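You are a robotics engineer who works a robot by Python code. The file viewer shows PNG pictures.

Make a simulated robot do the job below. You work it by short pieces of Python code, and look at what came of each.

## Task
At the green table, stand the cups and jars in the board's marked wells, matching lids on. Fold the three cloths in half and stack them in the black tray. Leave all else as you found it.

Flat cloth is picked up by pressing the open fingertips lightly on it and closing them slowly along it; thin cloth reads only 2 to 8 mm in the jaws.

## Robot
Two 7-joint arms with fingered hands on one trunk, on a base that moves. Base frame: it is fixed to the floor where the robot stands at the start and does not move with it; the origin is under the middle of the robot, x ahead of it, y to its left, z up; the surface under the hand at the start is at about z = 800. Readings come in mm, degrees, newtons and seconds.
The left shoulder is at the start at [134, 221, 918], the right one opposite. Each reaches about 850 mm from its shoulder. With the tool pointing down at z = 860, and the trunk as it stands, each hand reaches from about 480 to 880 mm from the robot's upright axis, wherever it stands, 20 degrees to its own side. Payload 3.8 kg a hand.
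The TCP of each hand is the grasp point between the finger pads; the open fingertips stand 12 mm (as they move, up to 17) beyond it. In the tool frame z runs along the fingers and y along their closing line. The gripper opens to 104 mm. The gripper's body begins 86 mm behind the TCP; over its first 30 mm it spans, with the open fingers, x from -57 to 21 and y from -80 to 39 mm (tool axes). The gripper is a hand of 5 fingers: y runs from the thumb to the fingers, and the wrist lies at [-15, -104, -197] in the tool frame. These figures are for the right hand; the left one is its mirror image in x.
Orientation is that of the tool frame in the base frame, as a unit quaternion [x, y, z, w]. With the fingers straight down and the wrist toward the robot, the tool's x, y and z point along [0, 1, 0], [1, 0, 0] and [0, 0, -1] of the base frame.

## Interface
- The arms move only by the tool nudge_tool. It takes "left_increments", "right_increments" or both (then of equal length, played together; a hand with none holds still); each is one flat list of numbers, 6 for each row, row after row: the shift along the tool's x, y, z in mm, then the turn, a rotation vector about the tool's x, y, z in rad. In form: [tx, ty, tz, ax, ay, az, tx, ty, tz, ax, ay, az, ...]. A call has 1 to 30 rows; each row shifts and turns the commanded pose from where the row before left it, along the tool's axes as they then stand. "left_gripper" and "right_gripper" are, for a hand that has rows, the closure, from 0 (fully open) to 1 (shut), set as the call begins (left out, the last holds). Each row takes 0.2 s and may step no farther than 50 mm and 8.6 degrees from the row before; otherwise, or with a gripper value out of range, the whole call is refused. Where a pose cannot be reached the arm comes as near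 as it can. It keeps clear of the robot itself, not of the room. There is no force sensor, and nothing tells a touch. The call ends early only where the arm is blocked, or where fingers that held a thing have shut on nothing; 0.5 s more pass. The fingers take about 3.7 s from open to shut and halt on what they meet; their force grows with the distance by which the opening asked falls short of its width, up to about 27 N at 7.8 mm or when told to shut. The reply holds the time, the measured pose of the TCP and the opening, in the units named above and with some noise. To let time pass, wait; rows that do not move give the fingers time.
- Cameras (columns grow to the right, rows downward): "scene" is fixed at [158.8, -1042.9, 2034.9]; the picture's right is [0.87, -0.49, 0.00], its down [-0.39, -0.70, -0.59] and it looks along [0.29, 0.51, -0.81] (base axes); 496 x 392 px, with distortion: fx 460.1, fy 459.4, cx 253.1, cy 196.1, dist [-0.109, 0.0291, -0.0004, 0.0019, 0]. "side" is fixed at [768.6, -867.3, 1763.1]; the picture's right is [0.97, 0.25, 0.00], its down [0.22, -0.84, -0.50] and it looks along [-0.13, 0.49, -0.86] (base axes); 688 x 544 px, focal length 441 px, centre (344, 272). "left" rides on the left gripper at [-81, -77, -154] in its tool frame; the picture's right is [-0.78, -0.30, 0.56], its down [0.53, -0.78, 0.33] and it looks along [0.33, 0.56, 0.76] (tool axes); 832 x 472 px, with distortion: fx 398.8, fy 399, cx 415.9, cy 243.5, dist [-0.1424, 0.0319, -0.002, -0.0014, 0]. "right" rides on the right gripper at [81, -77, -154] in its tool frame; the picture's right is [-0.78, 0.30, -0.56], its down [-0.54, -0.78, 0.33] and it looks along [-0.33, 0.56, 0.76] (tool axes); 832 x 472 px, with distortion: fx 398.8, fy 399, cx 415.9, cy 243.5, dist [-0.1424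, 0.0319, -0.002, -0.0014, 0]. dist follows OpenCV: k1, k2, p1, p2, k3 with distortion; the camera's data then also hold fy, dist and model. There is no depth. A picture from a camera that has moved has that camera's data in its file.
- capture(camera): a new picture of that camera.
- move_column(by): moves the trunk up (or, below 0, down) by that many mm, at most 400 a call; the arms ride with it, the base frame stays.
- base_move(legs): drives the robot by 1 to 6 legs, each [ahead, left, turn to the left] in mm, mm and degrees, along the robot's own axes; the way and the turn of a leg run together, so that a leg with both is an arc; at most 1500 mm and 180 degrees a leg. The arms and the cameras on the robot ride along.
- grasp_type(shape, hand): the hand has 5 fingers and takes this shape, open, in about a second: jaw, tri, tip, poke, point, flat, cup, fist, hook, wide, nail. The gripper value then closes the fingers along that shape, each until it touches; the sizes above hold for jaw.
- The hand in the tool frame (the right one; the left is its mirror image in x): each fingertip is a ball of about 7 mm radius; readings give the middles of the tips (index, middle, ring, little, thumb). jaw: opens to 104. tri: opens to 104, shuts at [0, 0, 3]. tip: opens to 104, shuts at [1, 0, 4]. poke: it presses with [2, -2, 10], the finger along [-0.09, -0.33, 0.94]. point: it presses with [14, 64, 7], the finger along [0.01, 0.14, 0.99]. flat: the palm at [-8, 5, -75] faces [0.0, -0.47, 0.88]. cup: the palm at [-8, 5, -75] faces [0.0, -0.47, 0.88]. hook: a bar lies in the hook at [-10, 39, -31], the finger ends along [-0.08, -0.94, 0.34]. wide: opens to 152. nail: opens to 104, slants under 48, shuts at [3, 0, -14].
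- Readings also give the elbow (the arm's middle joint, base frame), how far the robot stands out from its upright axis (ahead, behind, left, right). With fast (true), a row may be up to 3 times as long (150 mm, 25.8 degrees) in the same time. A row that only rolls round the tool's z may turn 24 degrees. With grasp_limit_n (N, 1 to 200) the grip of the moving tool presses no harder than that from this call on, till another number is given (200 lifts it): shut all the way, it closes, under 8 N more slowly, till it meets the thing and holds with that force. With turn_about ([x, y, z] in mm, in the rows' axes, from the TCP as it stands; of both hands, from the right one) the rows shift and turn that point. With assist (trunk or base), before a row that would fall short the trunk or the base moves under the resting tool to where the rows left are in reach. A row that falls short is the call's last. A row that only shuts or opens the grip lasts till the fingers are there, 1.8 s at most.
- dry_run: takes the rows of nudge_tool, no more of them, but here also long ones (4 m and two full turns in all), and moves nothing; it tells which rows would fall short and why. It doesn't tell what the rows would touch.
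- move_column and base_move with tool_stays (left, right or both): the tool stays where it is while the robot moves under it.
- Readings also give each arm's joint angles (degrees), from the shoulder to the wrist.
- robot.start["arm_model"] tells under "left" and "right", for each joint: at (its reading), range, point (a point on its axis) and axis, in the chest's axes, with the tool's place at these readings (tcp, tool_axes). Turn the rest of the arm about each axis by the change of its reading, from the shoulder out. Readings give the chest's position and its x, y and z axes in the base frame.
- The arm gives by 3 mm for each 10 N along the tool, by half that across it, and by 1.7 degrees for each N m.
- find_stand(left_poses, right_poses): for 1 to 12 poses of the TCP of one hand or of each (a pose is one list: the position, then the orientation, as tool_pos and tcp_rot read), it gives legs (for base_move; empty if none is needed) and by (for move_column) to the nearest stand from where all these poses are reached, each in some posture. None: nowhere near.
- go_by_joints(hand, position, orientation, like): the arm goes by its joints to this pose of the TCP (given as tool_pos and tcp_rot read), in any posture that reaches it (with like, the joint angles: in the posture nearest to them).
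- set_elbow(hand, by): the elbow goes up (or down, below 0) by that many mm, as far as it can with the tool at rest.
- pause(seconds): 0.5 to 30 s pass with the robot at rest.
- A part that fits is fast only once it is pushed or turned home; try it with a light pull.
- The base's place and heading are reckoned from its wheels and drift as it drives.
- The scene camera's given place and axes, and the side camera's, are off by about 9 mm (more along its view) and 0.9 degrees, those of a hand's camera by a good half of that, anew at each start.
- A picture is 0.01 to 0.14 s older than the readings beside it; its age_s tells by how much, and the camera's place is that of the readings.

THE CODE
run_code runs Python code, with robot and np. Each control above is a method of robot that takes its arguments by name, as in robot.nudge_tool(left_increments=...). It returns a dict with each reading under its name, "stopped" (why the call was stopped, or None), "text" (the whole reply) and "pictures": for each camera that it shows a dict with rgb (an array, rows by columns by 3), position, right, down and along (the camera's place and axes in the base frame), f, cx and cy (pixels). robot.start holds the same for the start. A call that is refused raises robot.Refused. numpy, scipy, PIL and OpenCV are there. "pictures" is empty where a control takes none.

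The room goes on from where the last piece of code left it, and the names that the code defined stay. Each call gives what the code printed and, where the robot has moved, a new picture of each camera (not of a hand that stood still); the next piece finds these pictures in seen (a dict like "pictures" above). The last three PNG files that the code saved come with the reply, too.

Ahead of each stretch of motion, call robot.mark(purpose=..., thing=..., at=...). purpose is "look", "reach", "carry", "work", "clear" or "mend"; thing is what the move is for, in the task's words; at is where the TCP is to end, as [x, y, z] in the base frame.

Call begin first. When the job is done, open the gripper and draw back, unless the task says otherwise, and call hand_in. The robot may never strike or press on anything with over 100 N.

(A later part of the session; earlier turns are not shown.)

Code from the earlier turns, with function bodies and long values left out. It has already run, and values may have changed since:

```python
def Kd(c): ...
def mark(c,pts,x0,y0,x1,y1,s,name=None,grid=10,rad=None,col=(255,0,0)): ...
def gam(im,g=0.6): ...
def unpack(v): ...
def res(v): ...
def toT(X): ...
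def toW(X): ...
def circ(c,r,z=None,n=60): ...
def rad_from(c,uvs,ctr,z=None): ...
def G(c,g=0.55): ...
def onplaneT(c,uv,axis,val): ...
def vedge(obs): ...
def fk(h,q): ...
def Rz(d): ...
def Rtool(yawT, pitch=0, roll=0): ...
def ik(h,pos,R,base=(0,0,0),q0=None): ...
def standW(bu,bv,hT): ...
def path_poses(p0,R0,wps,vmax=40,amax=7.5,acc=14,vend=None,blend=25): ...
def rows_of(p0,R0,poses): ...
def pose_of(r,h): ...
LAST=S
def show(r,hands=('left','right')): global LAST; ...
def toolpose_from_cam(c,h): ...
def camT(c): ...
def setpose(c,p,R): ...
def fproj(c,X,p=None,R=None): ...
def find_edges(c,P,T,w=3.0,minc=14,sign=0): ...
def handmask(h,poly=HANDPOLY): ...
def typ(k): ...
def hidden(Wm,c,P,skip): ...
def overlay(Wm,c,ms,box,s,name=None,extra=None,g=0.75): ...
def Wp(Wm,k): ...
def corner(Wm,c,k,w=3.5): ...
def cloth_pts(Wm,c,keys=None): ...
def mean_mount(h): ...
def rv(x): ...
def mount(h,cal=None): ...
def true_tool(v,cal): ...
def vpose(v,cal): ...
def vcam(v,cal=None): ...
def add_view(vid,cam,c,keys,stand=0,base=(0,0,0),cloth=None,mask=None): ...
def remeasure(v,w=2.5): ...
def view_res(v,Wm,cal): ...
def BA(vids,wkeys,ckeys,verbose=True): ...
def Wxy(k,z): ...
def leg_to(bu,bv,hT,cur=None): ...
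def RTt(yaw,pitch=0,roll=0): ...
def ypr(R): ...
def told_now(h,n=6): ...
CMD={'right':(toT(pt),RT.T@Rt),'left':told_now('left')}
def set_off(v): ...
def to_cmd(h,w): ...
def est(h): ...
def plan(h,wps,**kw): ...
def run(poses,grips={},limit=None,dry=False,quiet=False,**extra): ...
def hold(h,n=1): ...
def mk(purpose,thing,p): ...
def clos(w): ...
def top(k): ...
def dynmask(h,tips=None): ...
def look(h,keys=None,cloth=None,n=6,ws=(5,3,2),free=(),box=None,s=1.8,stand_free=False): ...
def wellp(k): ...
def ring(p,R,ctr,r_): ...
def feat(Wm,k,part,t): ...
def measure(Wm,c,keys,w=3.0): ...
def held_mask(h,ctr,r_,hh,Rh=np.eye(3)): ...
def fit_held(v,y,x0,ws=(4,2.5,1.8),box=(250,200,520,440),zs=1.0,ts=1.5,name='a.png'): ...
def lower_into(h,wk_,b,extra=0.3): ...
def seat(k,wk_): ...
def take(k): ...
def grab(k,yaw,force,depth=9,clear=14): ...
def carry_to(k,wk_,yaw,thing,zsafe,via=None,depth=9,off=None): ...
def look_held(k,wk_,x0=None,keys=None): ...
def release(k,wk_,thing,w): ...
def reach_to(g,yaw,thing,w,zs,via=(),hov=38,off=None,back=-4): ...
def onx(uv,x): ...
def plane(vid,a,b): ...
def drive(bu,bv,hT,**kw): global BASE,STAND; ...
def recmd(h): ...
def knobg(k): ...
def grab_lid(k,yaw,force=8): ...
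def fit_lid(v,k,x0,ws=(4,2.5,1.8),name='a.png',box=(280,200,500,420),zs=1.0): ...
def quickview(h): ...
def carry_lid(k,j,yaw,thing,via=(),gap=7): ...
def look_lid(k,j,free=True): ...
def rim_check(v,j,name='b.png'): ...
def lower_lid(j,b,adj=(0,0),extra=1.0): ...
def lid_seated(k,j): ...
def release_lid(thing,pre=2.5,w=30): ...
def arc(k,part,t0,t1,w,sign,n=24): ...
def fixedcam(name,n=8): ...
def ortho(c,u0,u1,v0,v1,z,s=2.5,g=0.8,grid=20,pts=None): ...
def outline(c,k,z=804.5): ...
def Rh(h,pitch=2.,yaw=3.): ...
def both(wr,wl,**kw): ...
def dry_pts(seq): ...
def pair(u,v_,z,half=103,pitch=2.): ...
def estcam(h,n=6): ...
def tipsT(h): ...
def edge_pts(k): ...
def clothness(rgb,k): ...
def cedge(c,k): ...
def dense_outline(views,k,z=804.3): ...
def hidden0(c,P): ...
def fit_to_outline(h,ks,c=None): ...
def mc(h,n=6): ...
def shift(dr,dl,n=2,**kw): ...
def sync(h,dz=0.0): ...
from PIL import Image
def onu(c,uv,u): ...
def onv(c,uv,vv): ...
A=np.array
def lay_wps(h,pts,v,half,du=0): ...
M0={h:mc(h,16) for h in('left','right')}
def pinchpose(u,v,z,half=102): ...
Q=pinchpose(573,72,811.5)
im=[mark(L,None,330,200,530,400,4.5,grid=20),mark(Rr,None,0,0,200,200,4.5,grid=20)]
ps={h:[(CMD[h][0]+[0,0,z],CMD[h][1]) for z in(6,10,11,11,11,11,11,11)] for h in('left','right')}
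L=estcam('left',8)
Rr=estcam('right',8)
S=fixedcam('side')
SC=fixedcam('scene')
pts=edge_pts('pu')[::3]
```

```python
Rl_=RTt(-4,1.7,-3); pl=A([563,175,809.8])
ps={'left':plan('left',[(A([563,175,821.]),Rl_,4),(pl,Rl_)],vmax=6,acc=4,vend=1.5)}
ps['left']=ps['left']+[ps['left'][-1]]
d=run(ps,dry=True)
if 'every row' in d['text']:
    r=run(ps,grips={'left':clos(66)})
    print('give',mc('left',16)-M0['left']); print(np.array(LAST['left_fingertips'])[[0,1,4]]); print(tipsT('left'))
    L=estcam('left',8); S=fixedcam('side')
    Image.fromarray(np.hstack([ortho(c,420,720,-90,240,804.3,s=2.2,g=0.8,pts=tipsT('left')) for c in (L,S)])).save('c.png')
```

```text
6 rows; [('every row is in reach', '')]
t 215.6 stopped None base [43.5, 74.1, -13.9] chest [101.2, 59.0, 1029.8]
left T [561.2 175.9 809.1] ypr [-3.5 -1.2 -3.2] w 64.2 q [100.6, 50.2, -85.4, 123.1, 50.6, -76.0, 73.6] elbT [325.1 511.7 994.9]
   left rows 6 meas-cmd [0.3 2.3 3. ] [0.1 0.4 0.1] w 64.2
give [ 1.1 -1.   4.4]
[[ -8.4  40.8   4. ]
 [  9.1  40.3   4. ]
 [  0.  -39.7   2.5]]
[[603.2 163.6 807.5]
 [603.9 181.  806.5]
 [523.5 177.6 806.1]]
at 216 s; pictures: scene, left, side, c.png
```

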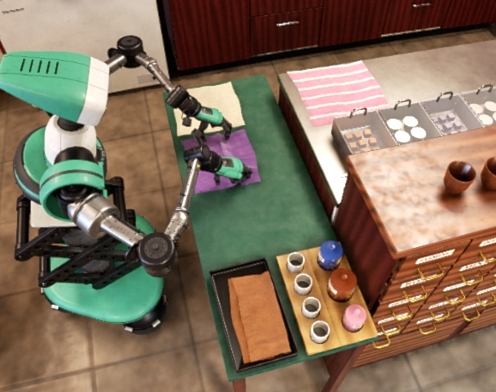

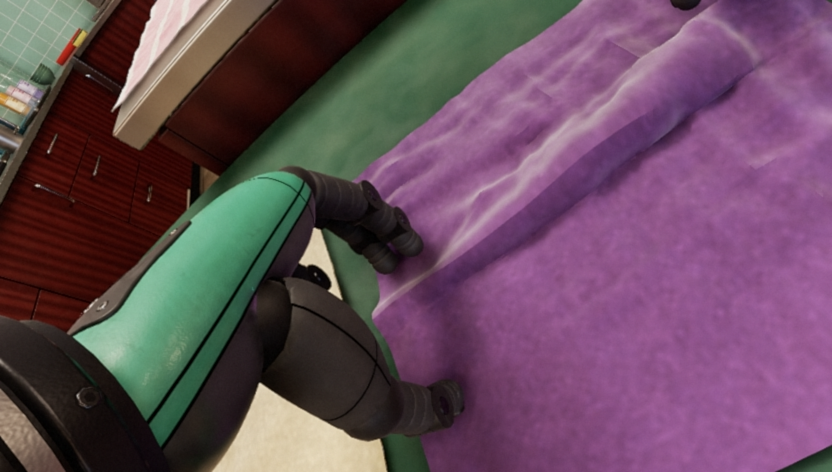

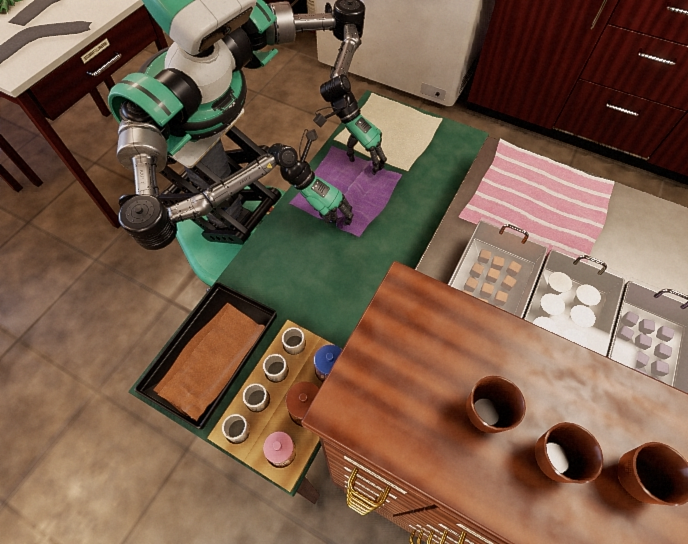

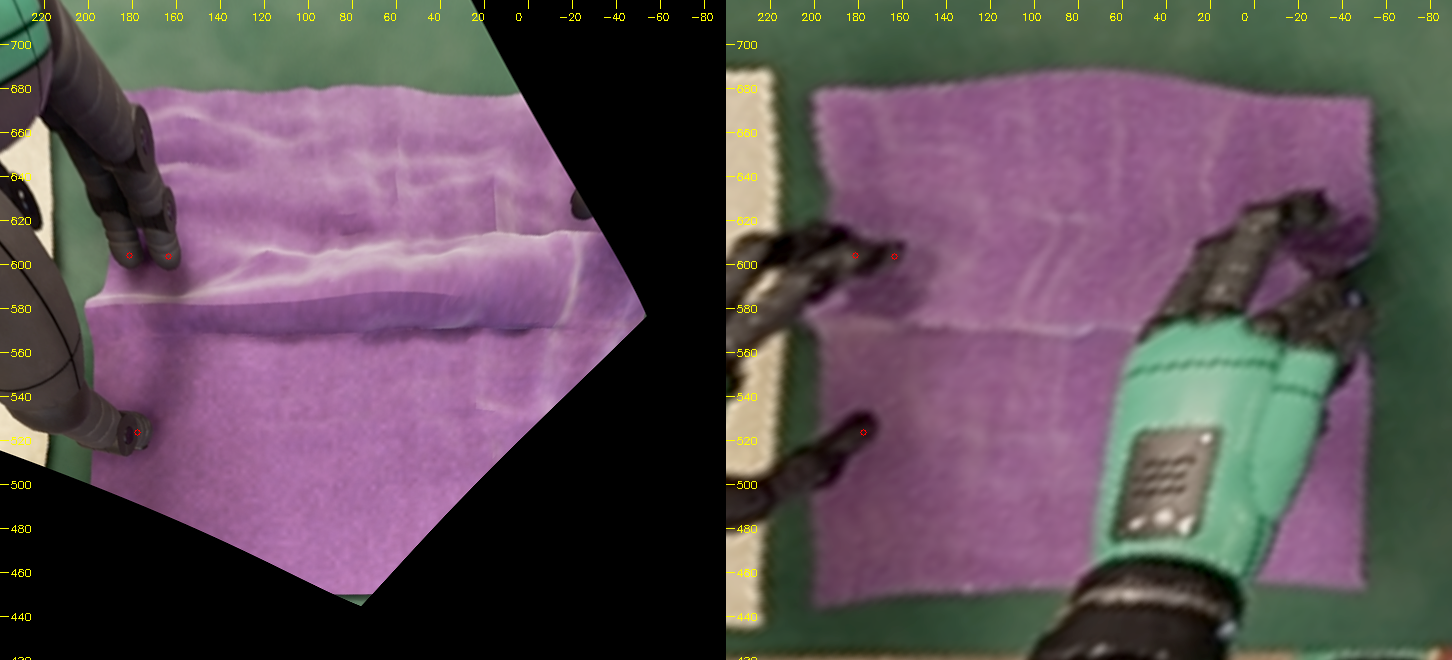

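```python
r=run({'left':hold('left',8)},grips={'left':clos(22)},limit=20)
print('give',mc('left',16)-M0['left']); print(np.array(LAST['left_fingertips'])[[0,1,4]]); print(tipsT('left'))
def look4(u0=420,u1=720,v0=-90,v1=240,z=804.3,s=2.2,pts=None,g=0.8):
    global L,Rr,S,SC
    L=estcam('left',6); Rr=estcam('right',6); S=fixedcam('side'); SC=fixedcam('scene')
    Image.fromarray(np.vstack([np.hstack([ortho(c,u0,u1,v0,v1,z,s=s,g=g,pts=pts) for c in cc]) for cc in((L,Rr),(S,SC))])).save('c.png')
look4(pts=np.r_[tipsT('left'),tipsT('right')]); Image.fromarray(Rr['rgb']).save('r.png')
```

```text
t 218.4 stopped None base [43.5, 74.1, -13.9] chest [101.2, 59.2, 1029.8]
left T [561.  176.8 807.8] ypr [-3.4 -1.6 -3.1] w 8.0 q [100.5, 50.4, -85.6, 123.5, 49.9, -75.9, 73.9] elbT [325.  512.8 993.9]
   left rows 8 meas-cmd [0.  3.2 1.7] [0.1 0.1 0.3] w 8.0
give [0.9 0.  3.2]
[[ -7.2   5.2   3.4]
 [  9.1   7.5   3.3]
 [ -0.8 -11.5   2.4]]
[[567.8 167.3 806.9]
 [571.2 183.4 806.3]
 [551.5 174.9 807.1]]
at 218 s; pictures: scene, left, side, c.png, r.png
```

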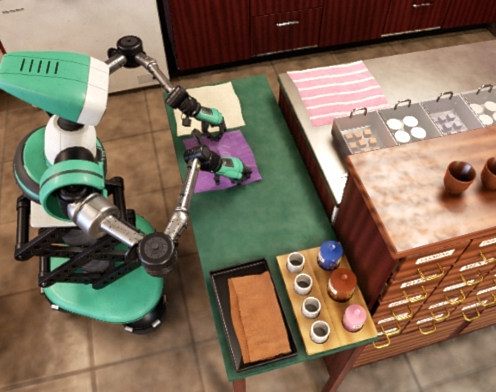

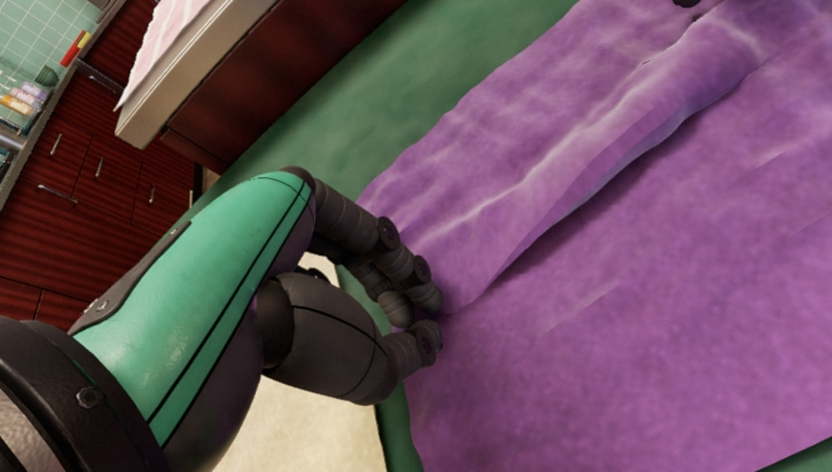

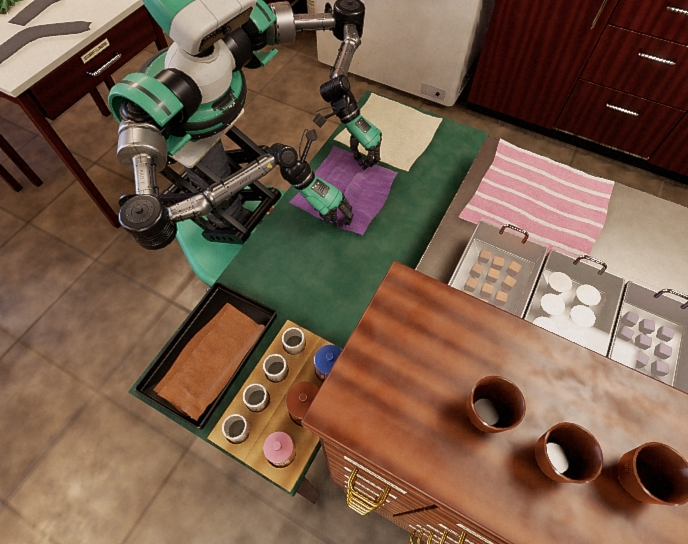

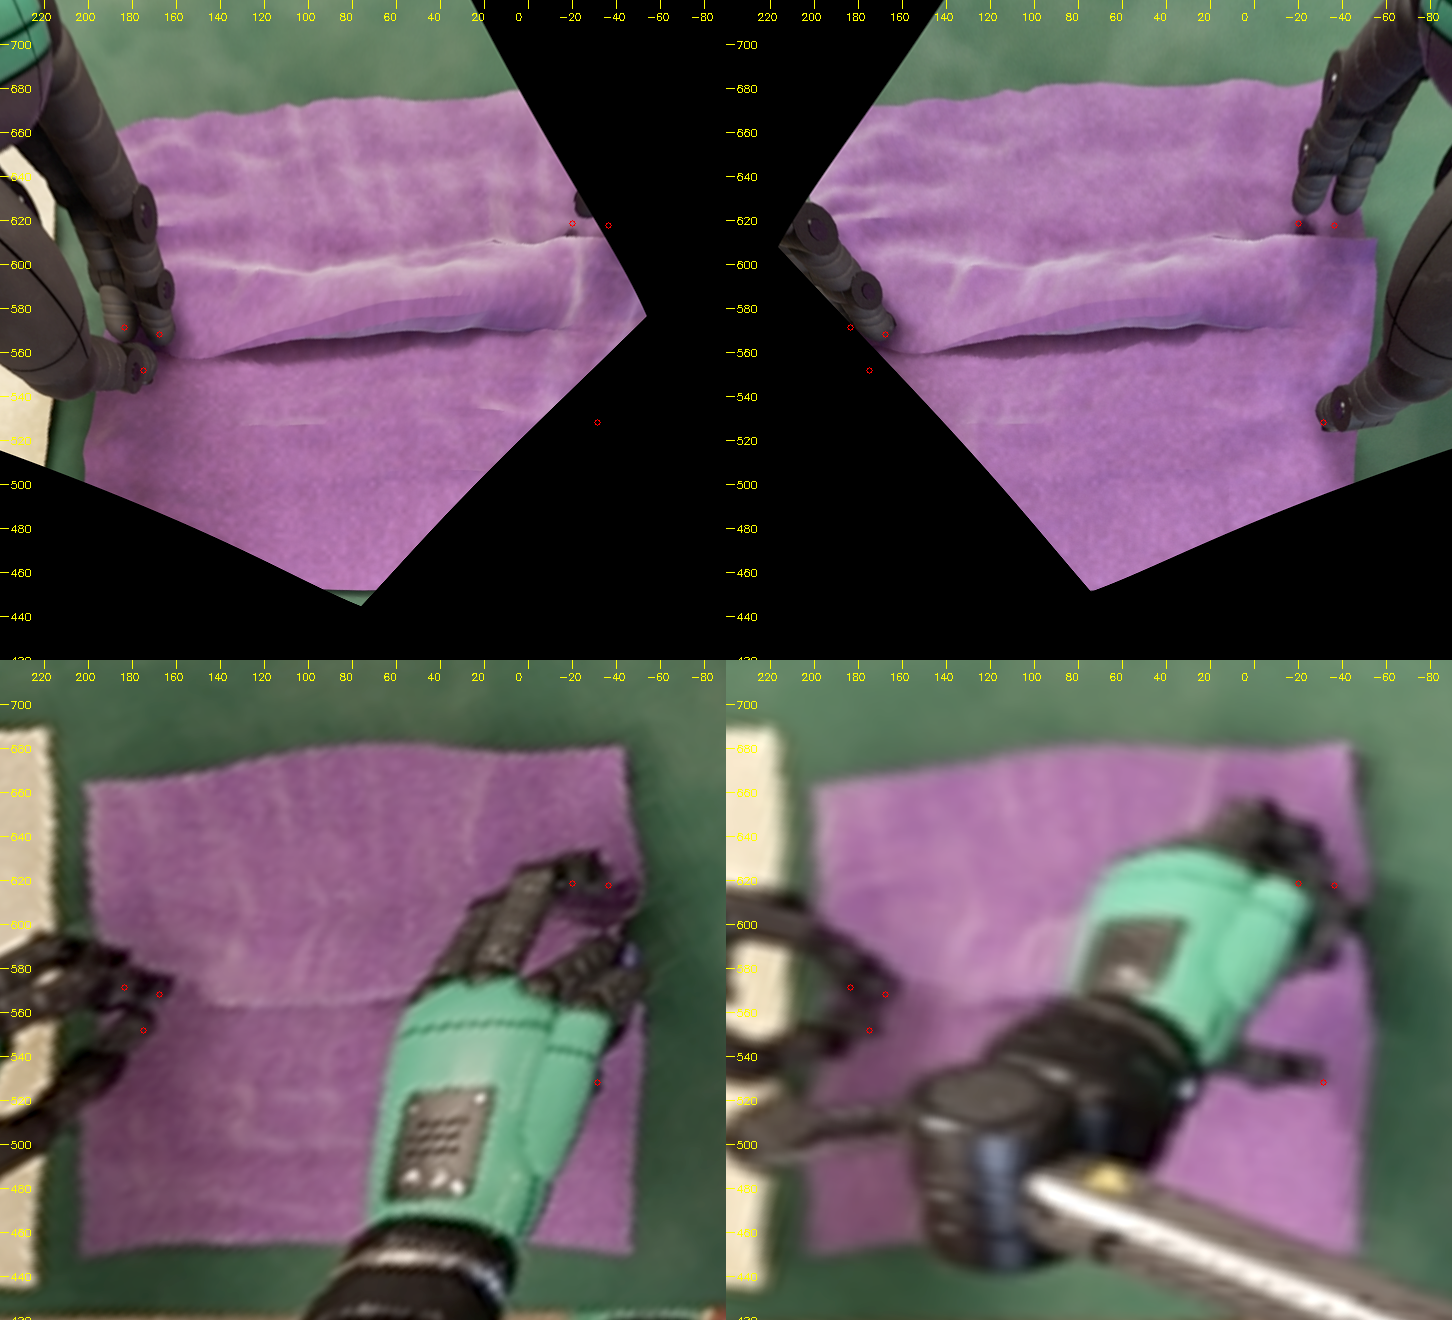

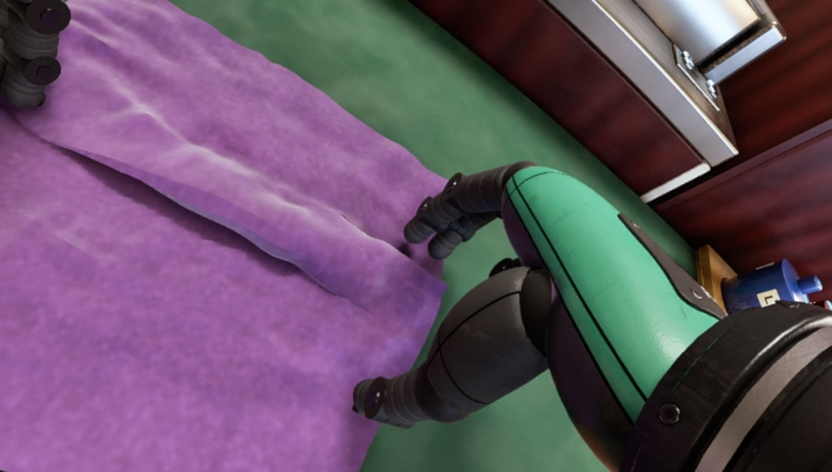

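```python
p0,R0_=CMD['left']
ps={'left':[(p0+A(d,float),R0_) for d in([1,0,1.2],[3,0,1.4],[5,0,1.4],[7,0,1.4],[9,0,3],[11,0,8],[12,0,12],[12,0,13])]}
r=run(ps,grips={'left':clos(44)},limit=200)
look4(pts=np.r_[tipsT('left'),tipsT('right')]); Image.fromarray(Rr['rgb']).save('r.png'); print(tipsT('left'))
```

```text
t 220.4 stopped None base [43.5, 74.1, -13.9] chest [101.6, 59.1, 1029.7]
left T [572.6 176.1 817.8] ypr [-3.5 -1.4 -3.1] w 43.0 q [101.3, 49.2, -84.4, 120.9, 51.9, -76.1, 71.9] elbT [329.2 508.6 997.2]
   left rows 8 meas-cmd [-0.4  2.4 -1.3] [0.1 0.2 0.2] w 43.0
[[603.8 163.4 820. ]
 [604.7 182.8 819.6]
 [545.3 177.2 818.6]]
at 220 s; pictures: scene, left, side, c.png, r.png
```

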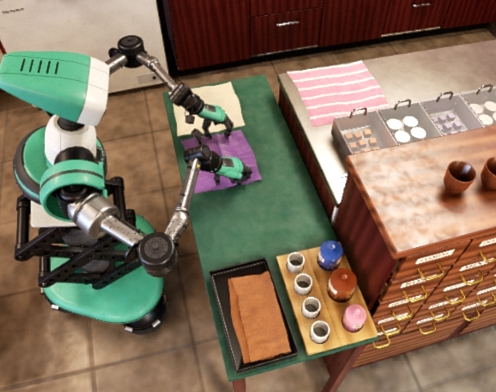

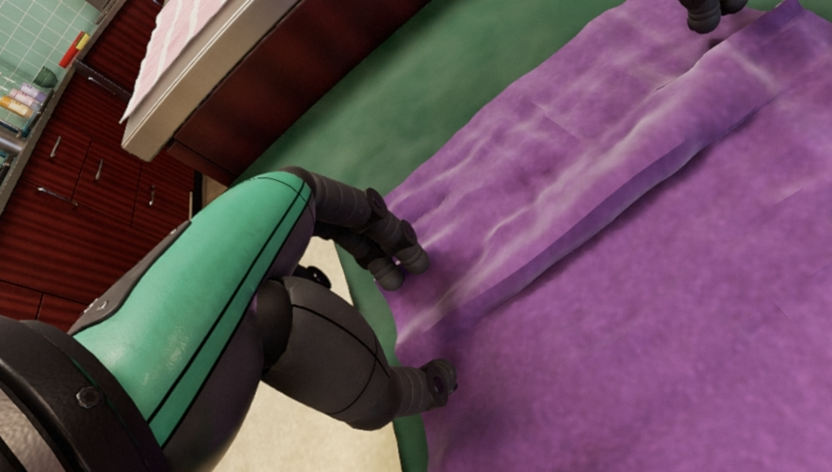

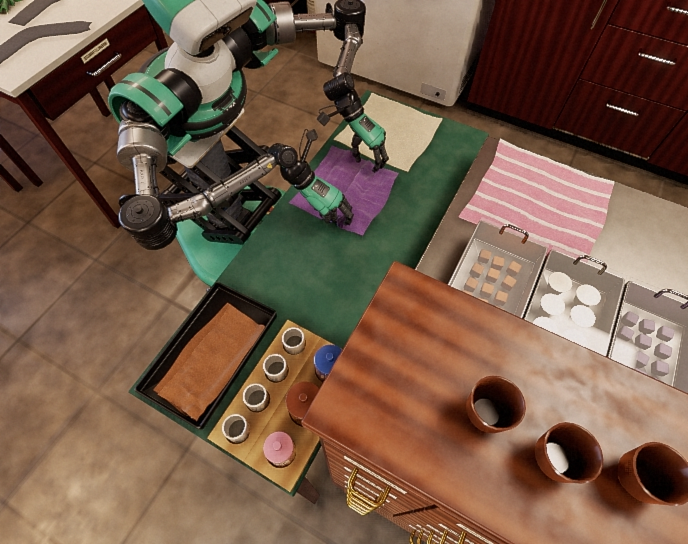

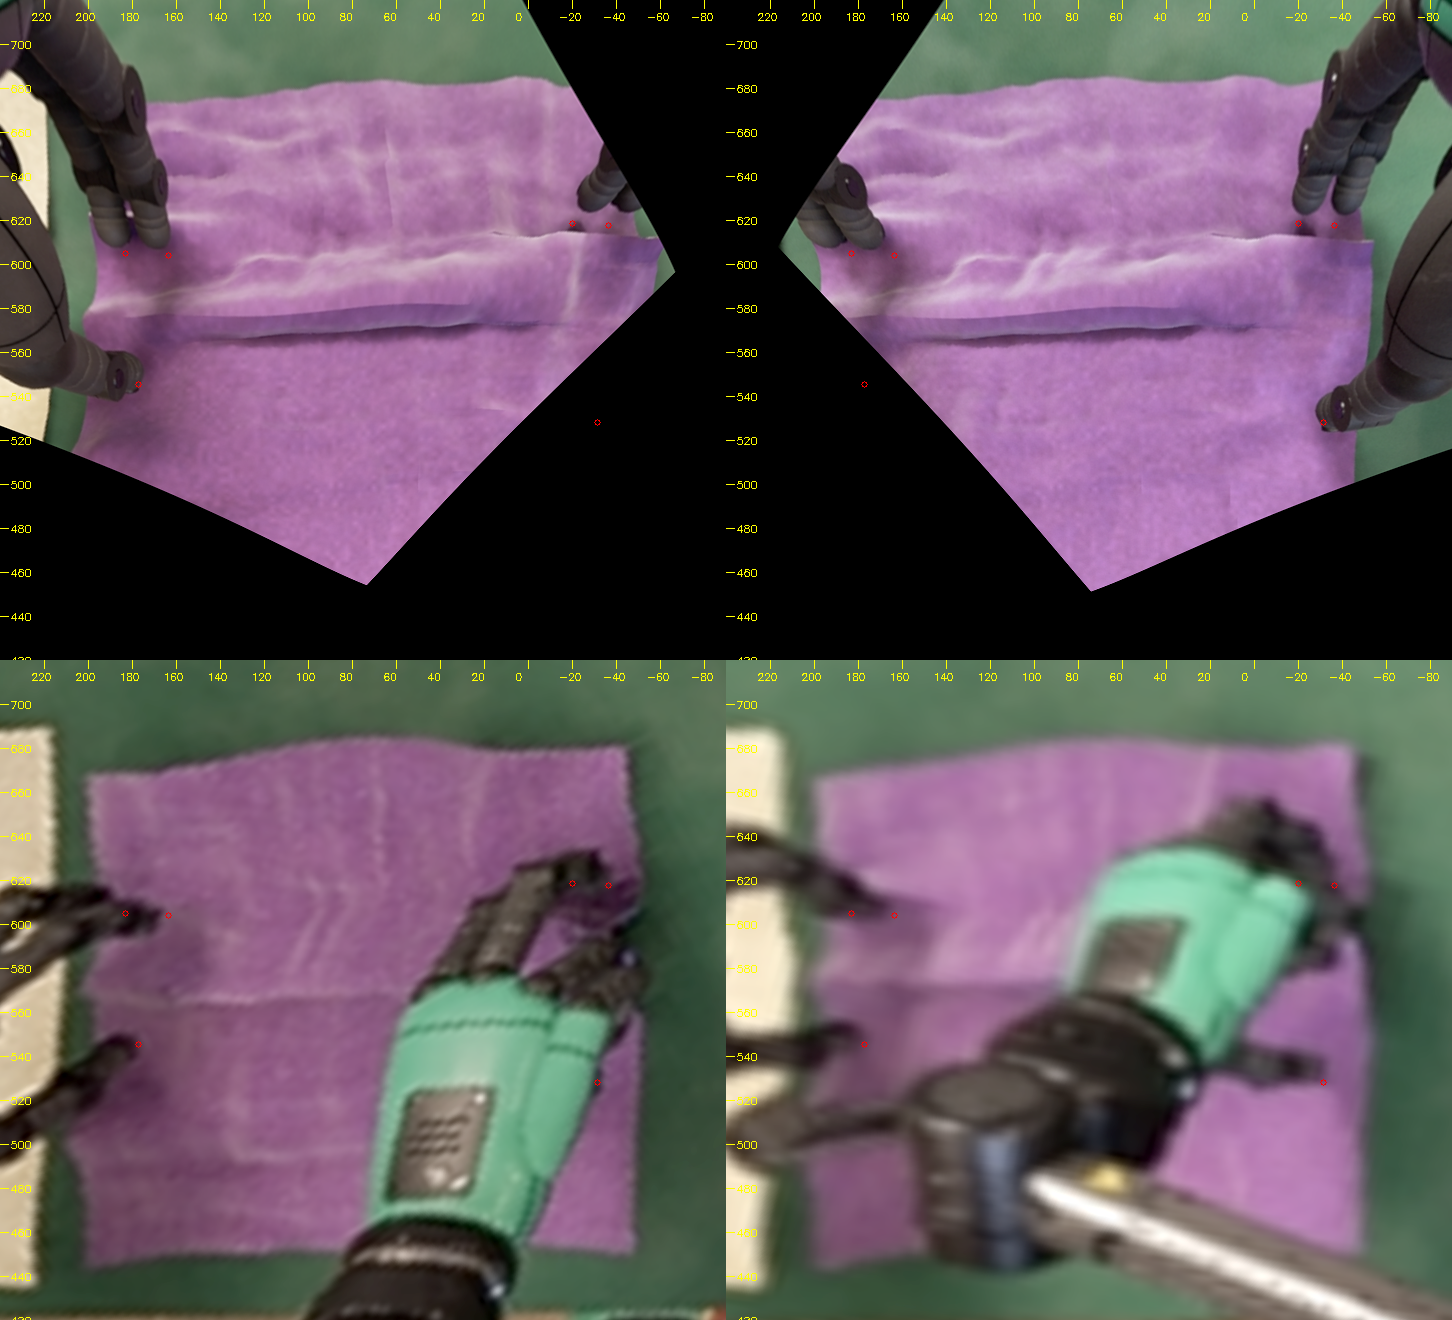

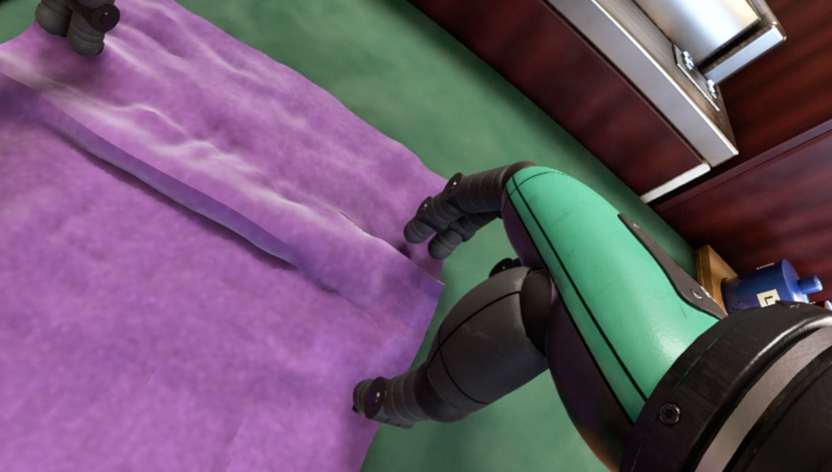

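```python
Rl_=RTt(-4,1.4,-3)
ps={'left':plan('left',[(A([573,171,818.]),Rl_,3),(A([573,171,811.6]),Rl_)],vmax=5,acc=4,vend=1.5)}
r=run(ps,grips={'left':clos(38)})
print('give',mc('left',16)-M0['left']); print(tipsT('left'))
r=run({'left':hold('left',5)},grips={'left':clos(18)},limit=7)
print('give',mc('left',16)-M0['left']); print(tipsT('left'))
look4(pts=np.r_[tipsT('left'),tipsT('right')])
Image.fromarray(gam(np.hstack([mark(L,None,330,200,530,400,4.5,grid=20),mark(Rr,None,0,0,200,200,4.5,grid=20)]),0.7)).save('b.png')
```

```text
t 221.7 stopped None base [43.5, 74.1, -13.9] chest [101.0, 59.1, 1029.9]
left T [569.9 172.1 809.3] ypr [-3.5 -1.4 -3.1] w 38.5 q [100.2, 48.8, -85.0, 121.1, 50.4, -75.8, 72.9] elbT [330.8 506.1 992.9]
   left rows 4 meas-cmd [-1.1  2.5  1.4] [ 0.1 -0.1  0.2] w 38.5
give [-0.  -0.7  2.7]
[[599.1 159.6 809.2]
 [599.3 177.8 807.8]
 [548.3 172.3 808.1]]
t 224.3 stopped None base [43.5, 74.1, -13.9] chest [101.3, 59.0, 1029.8]
left T [570.4 171.8 807.6] ypr [-3.5 -1.5 -3. ] w 15.2 q [100.1, 48.7, -85.1, 121.1, 50.1, -75.7, 73.0] elbT [330.8 506.1 992.9]
   left rows 5 meas-cmd [-0.6  2.2 -0.3] [ 0.2 -0.2  0.2] w 15.2
give [ 0.1 -0.8  1.4]
[[586.5 160.6 808.6]
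 [585.1 179.2 807.9]
 [560.2 172.3 808.8]]
at 224 s; pictures: scene, left, side, c.png, b.png
```

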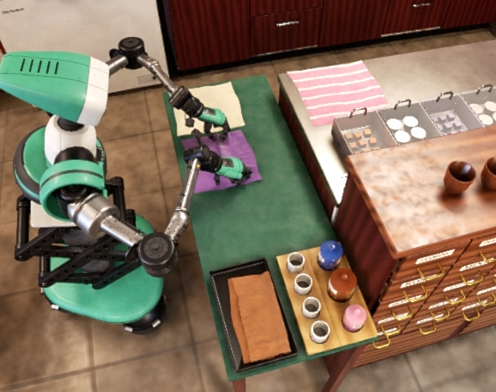

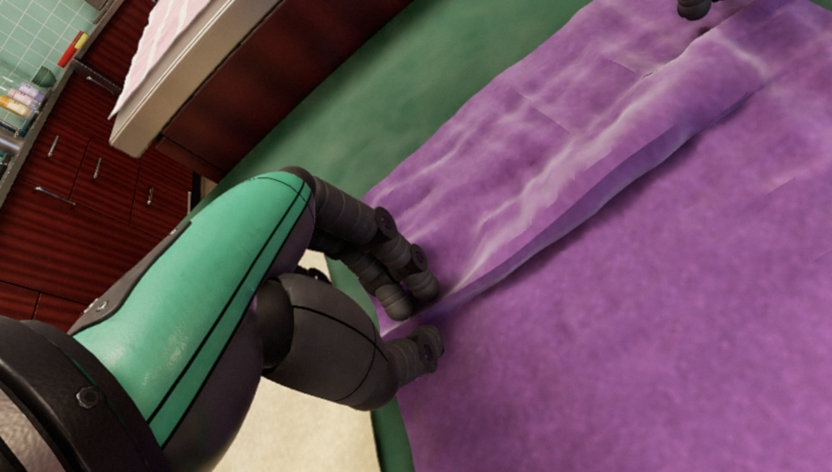

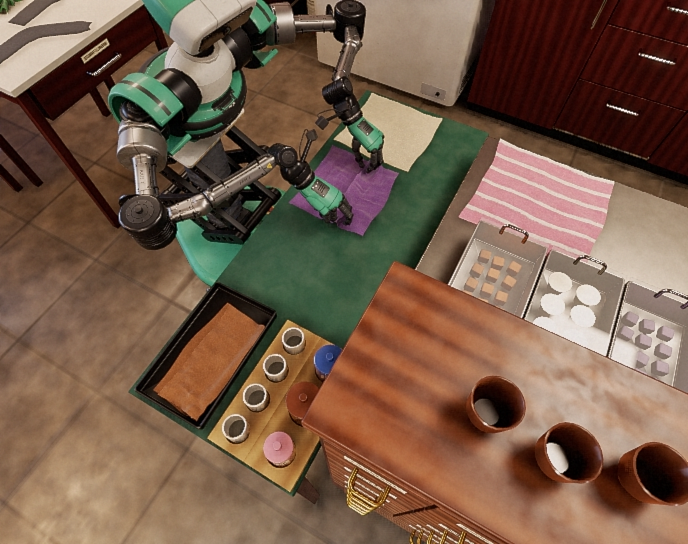

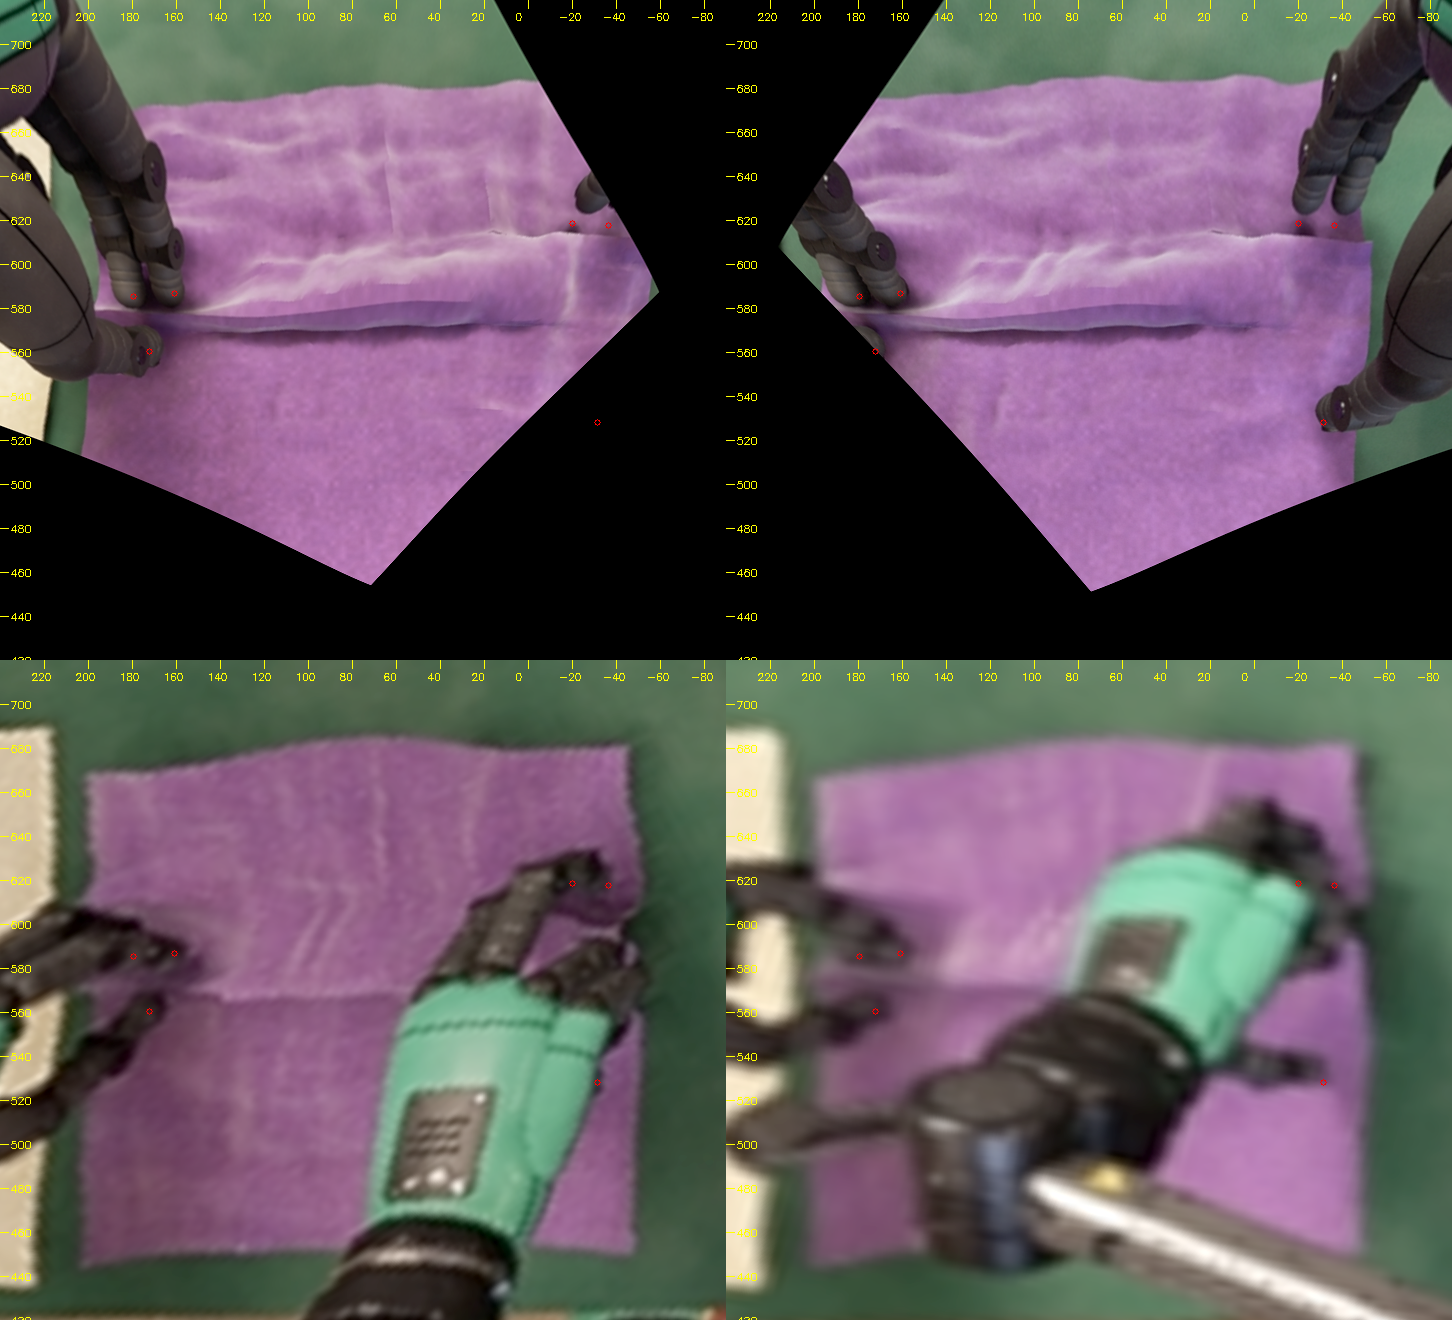

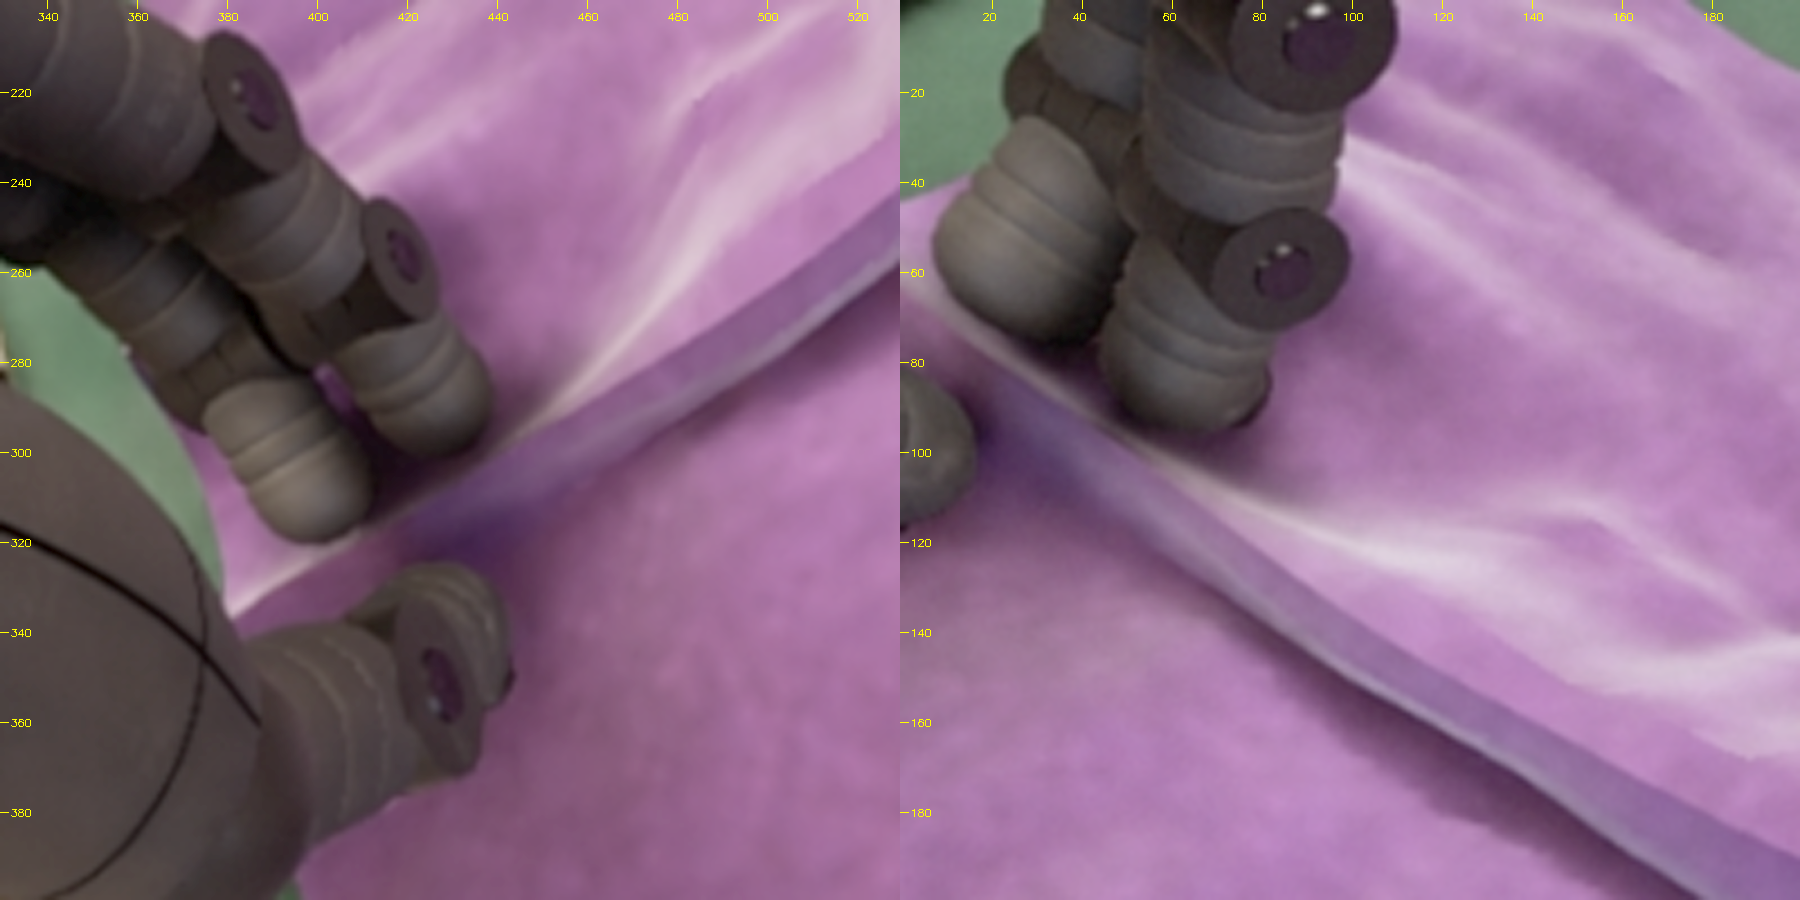

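```python
p0,R0_=CMD['left']
r=run({'left':[(p0+A([0,0,-1.2]),R0_)]*4},grips={'left':1.0},limit=20)
print('give',mc('left',16)-M0['left']); print(np.array(LAST['left_fingertips'])[[0,1,4]]); print(tipsT('left'))
look4(pts=np.r_[tipsT('left'),tipsT('right')])
Image.fromarray(gam(np.hstack([mark(L,None,330,200,530,400,4.5,grid=20),mark(Rr,None,0,0,200,200,4.5,grid=20)]),0.7)).save('b.png')
```

```text
t 225.8 stopped None base [43.5, 74.1, -13.9] chest [101.3, 59.2, 1029.8]
left T [570.8 172.8 807.1] ypr [-3.4 -1.4 -3.1] w 2.9 q [100.0, 48.7, -85.1, 121.0, 50.1, -75.7, 73.0] elbT [330.7 505.9 992. ]
   left rows 4 meas-cmd [-0.2  3.2  0.4] [ 0.1 -0.1  0.3] w 2.9
give [ 0.6 -0.1  2. ]
[[-9.6  6.7  3. ]
 [ 8.3  2.9  2.3]
 [-3.2 -6.1  0.7]]
[[579.1 160.8 808.1]
 [576.5 178.9 807.7]
 [566.7 168.2 809.7]]
at 226 s; pictures: scene, left, side, c.png, b.png
```

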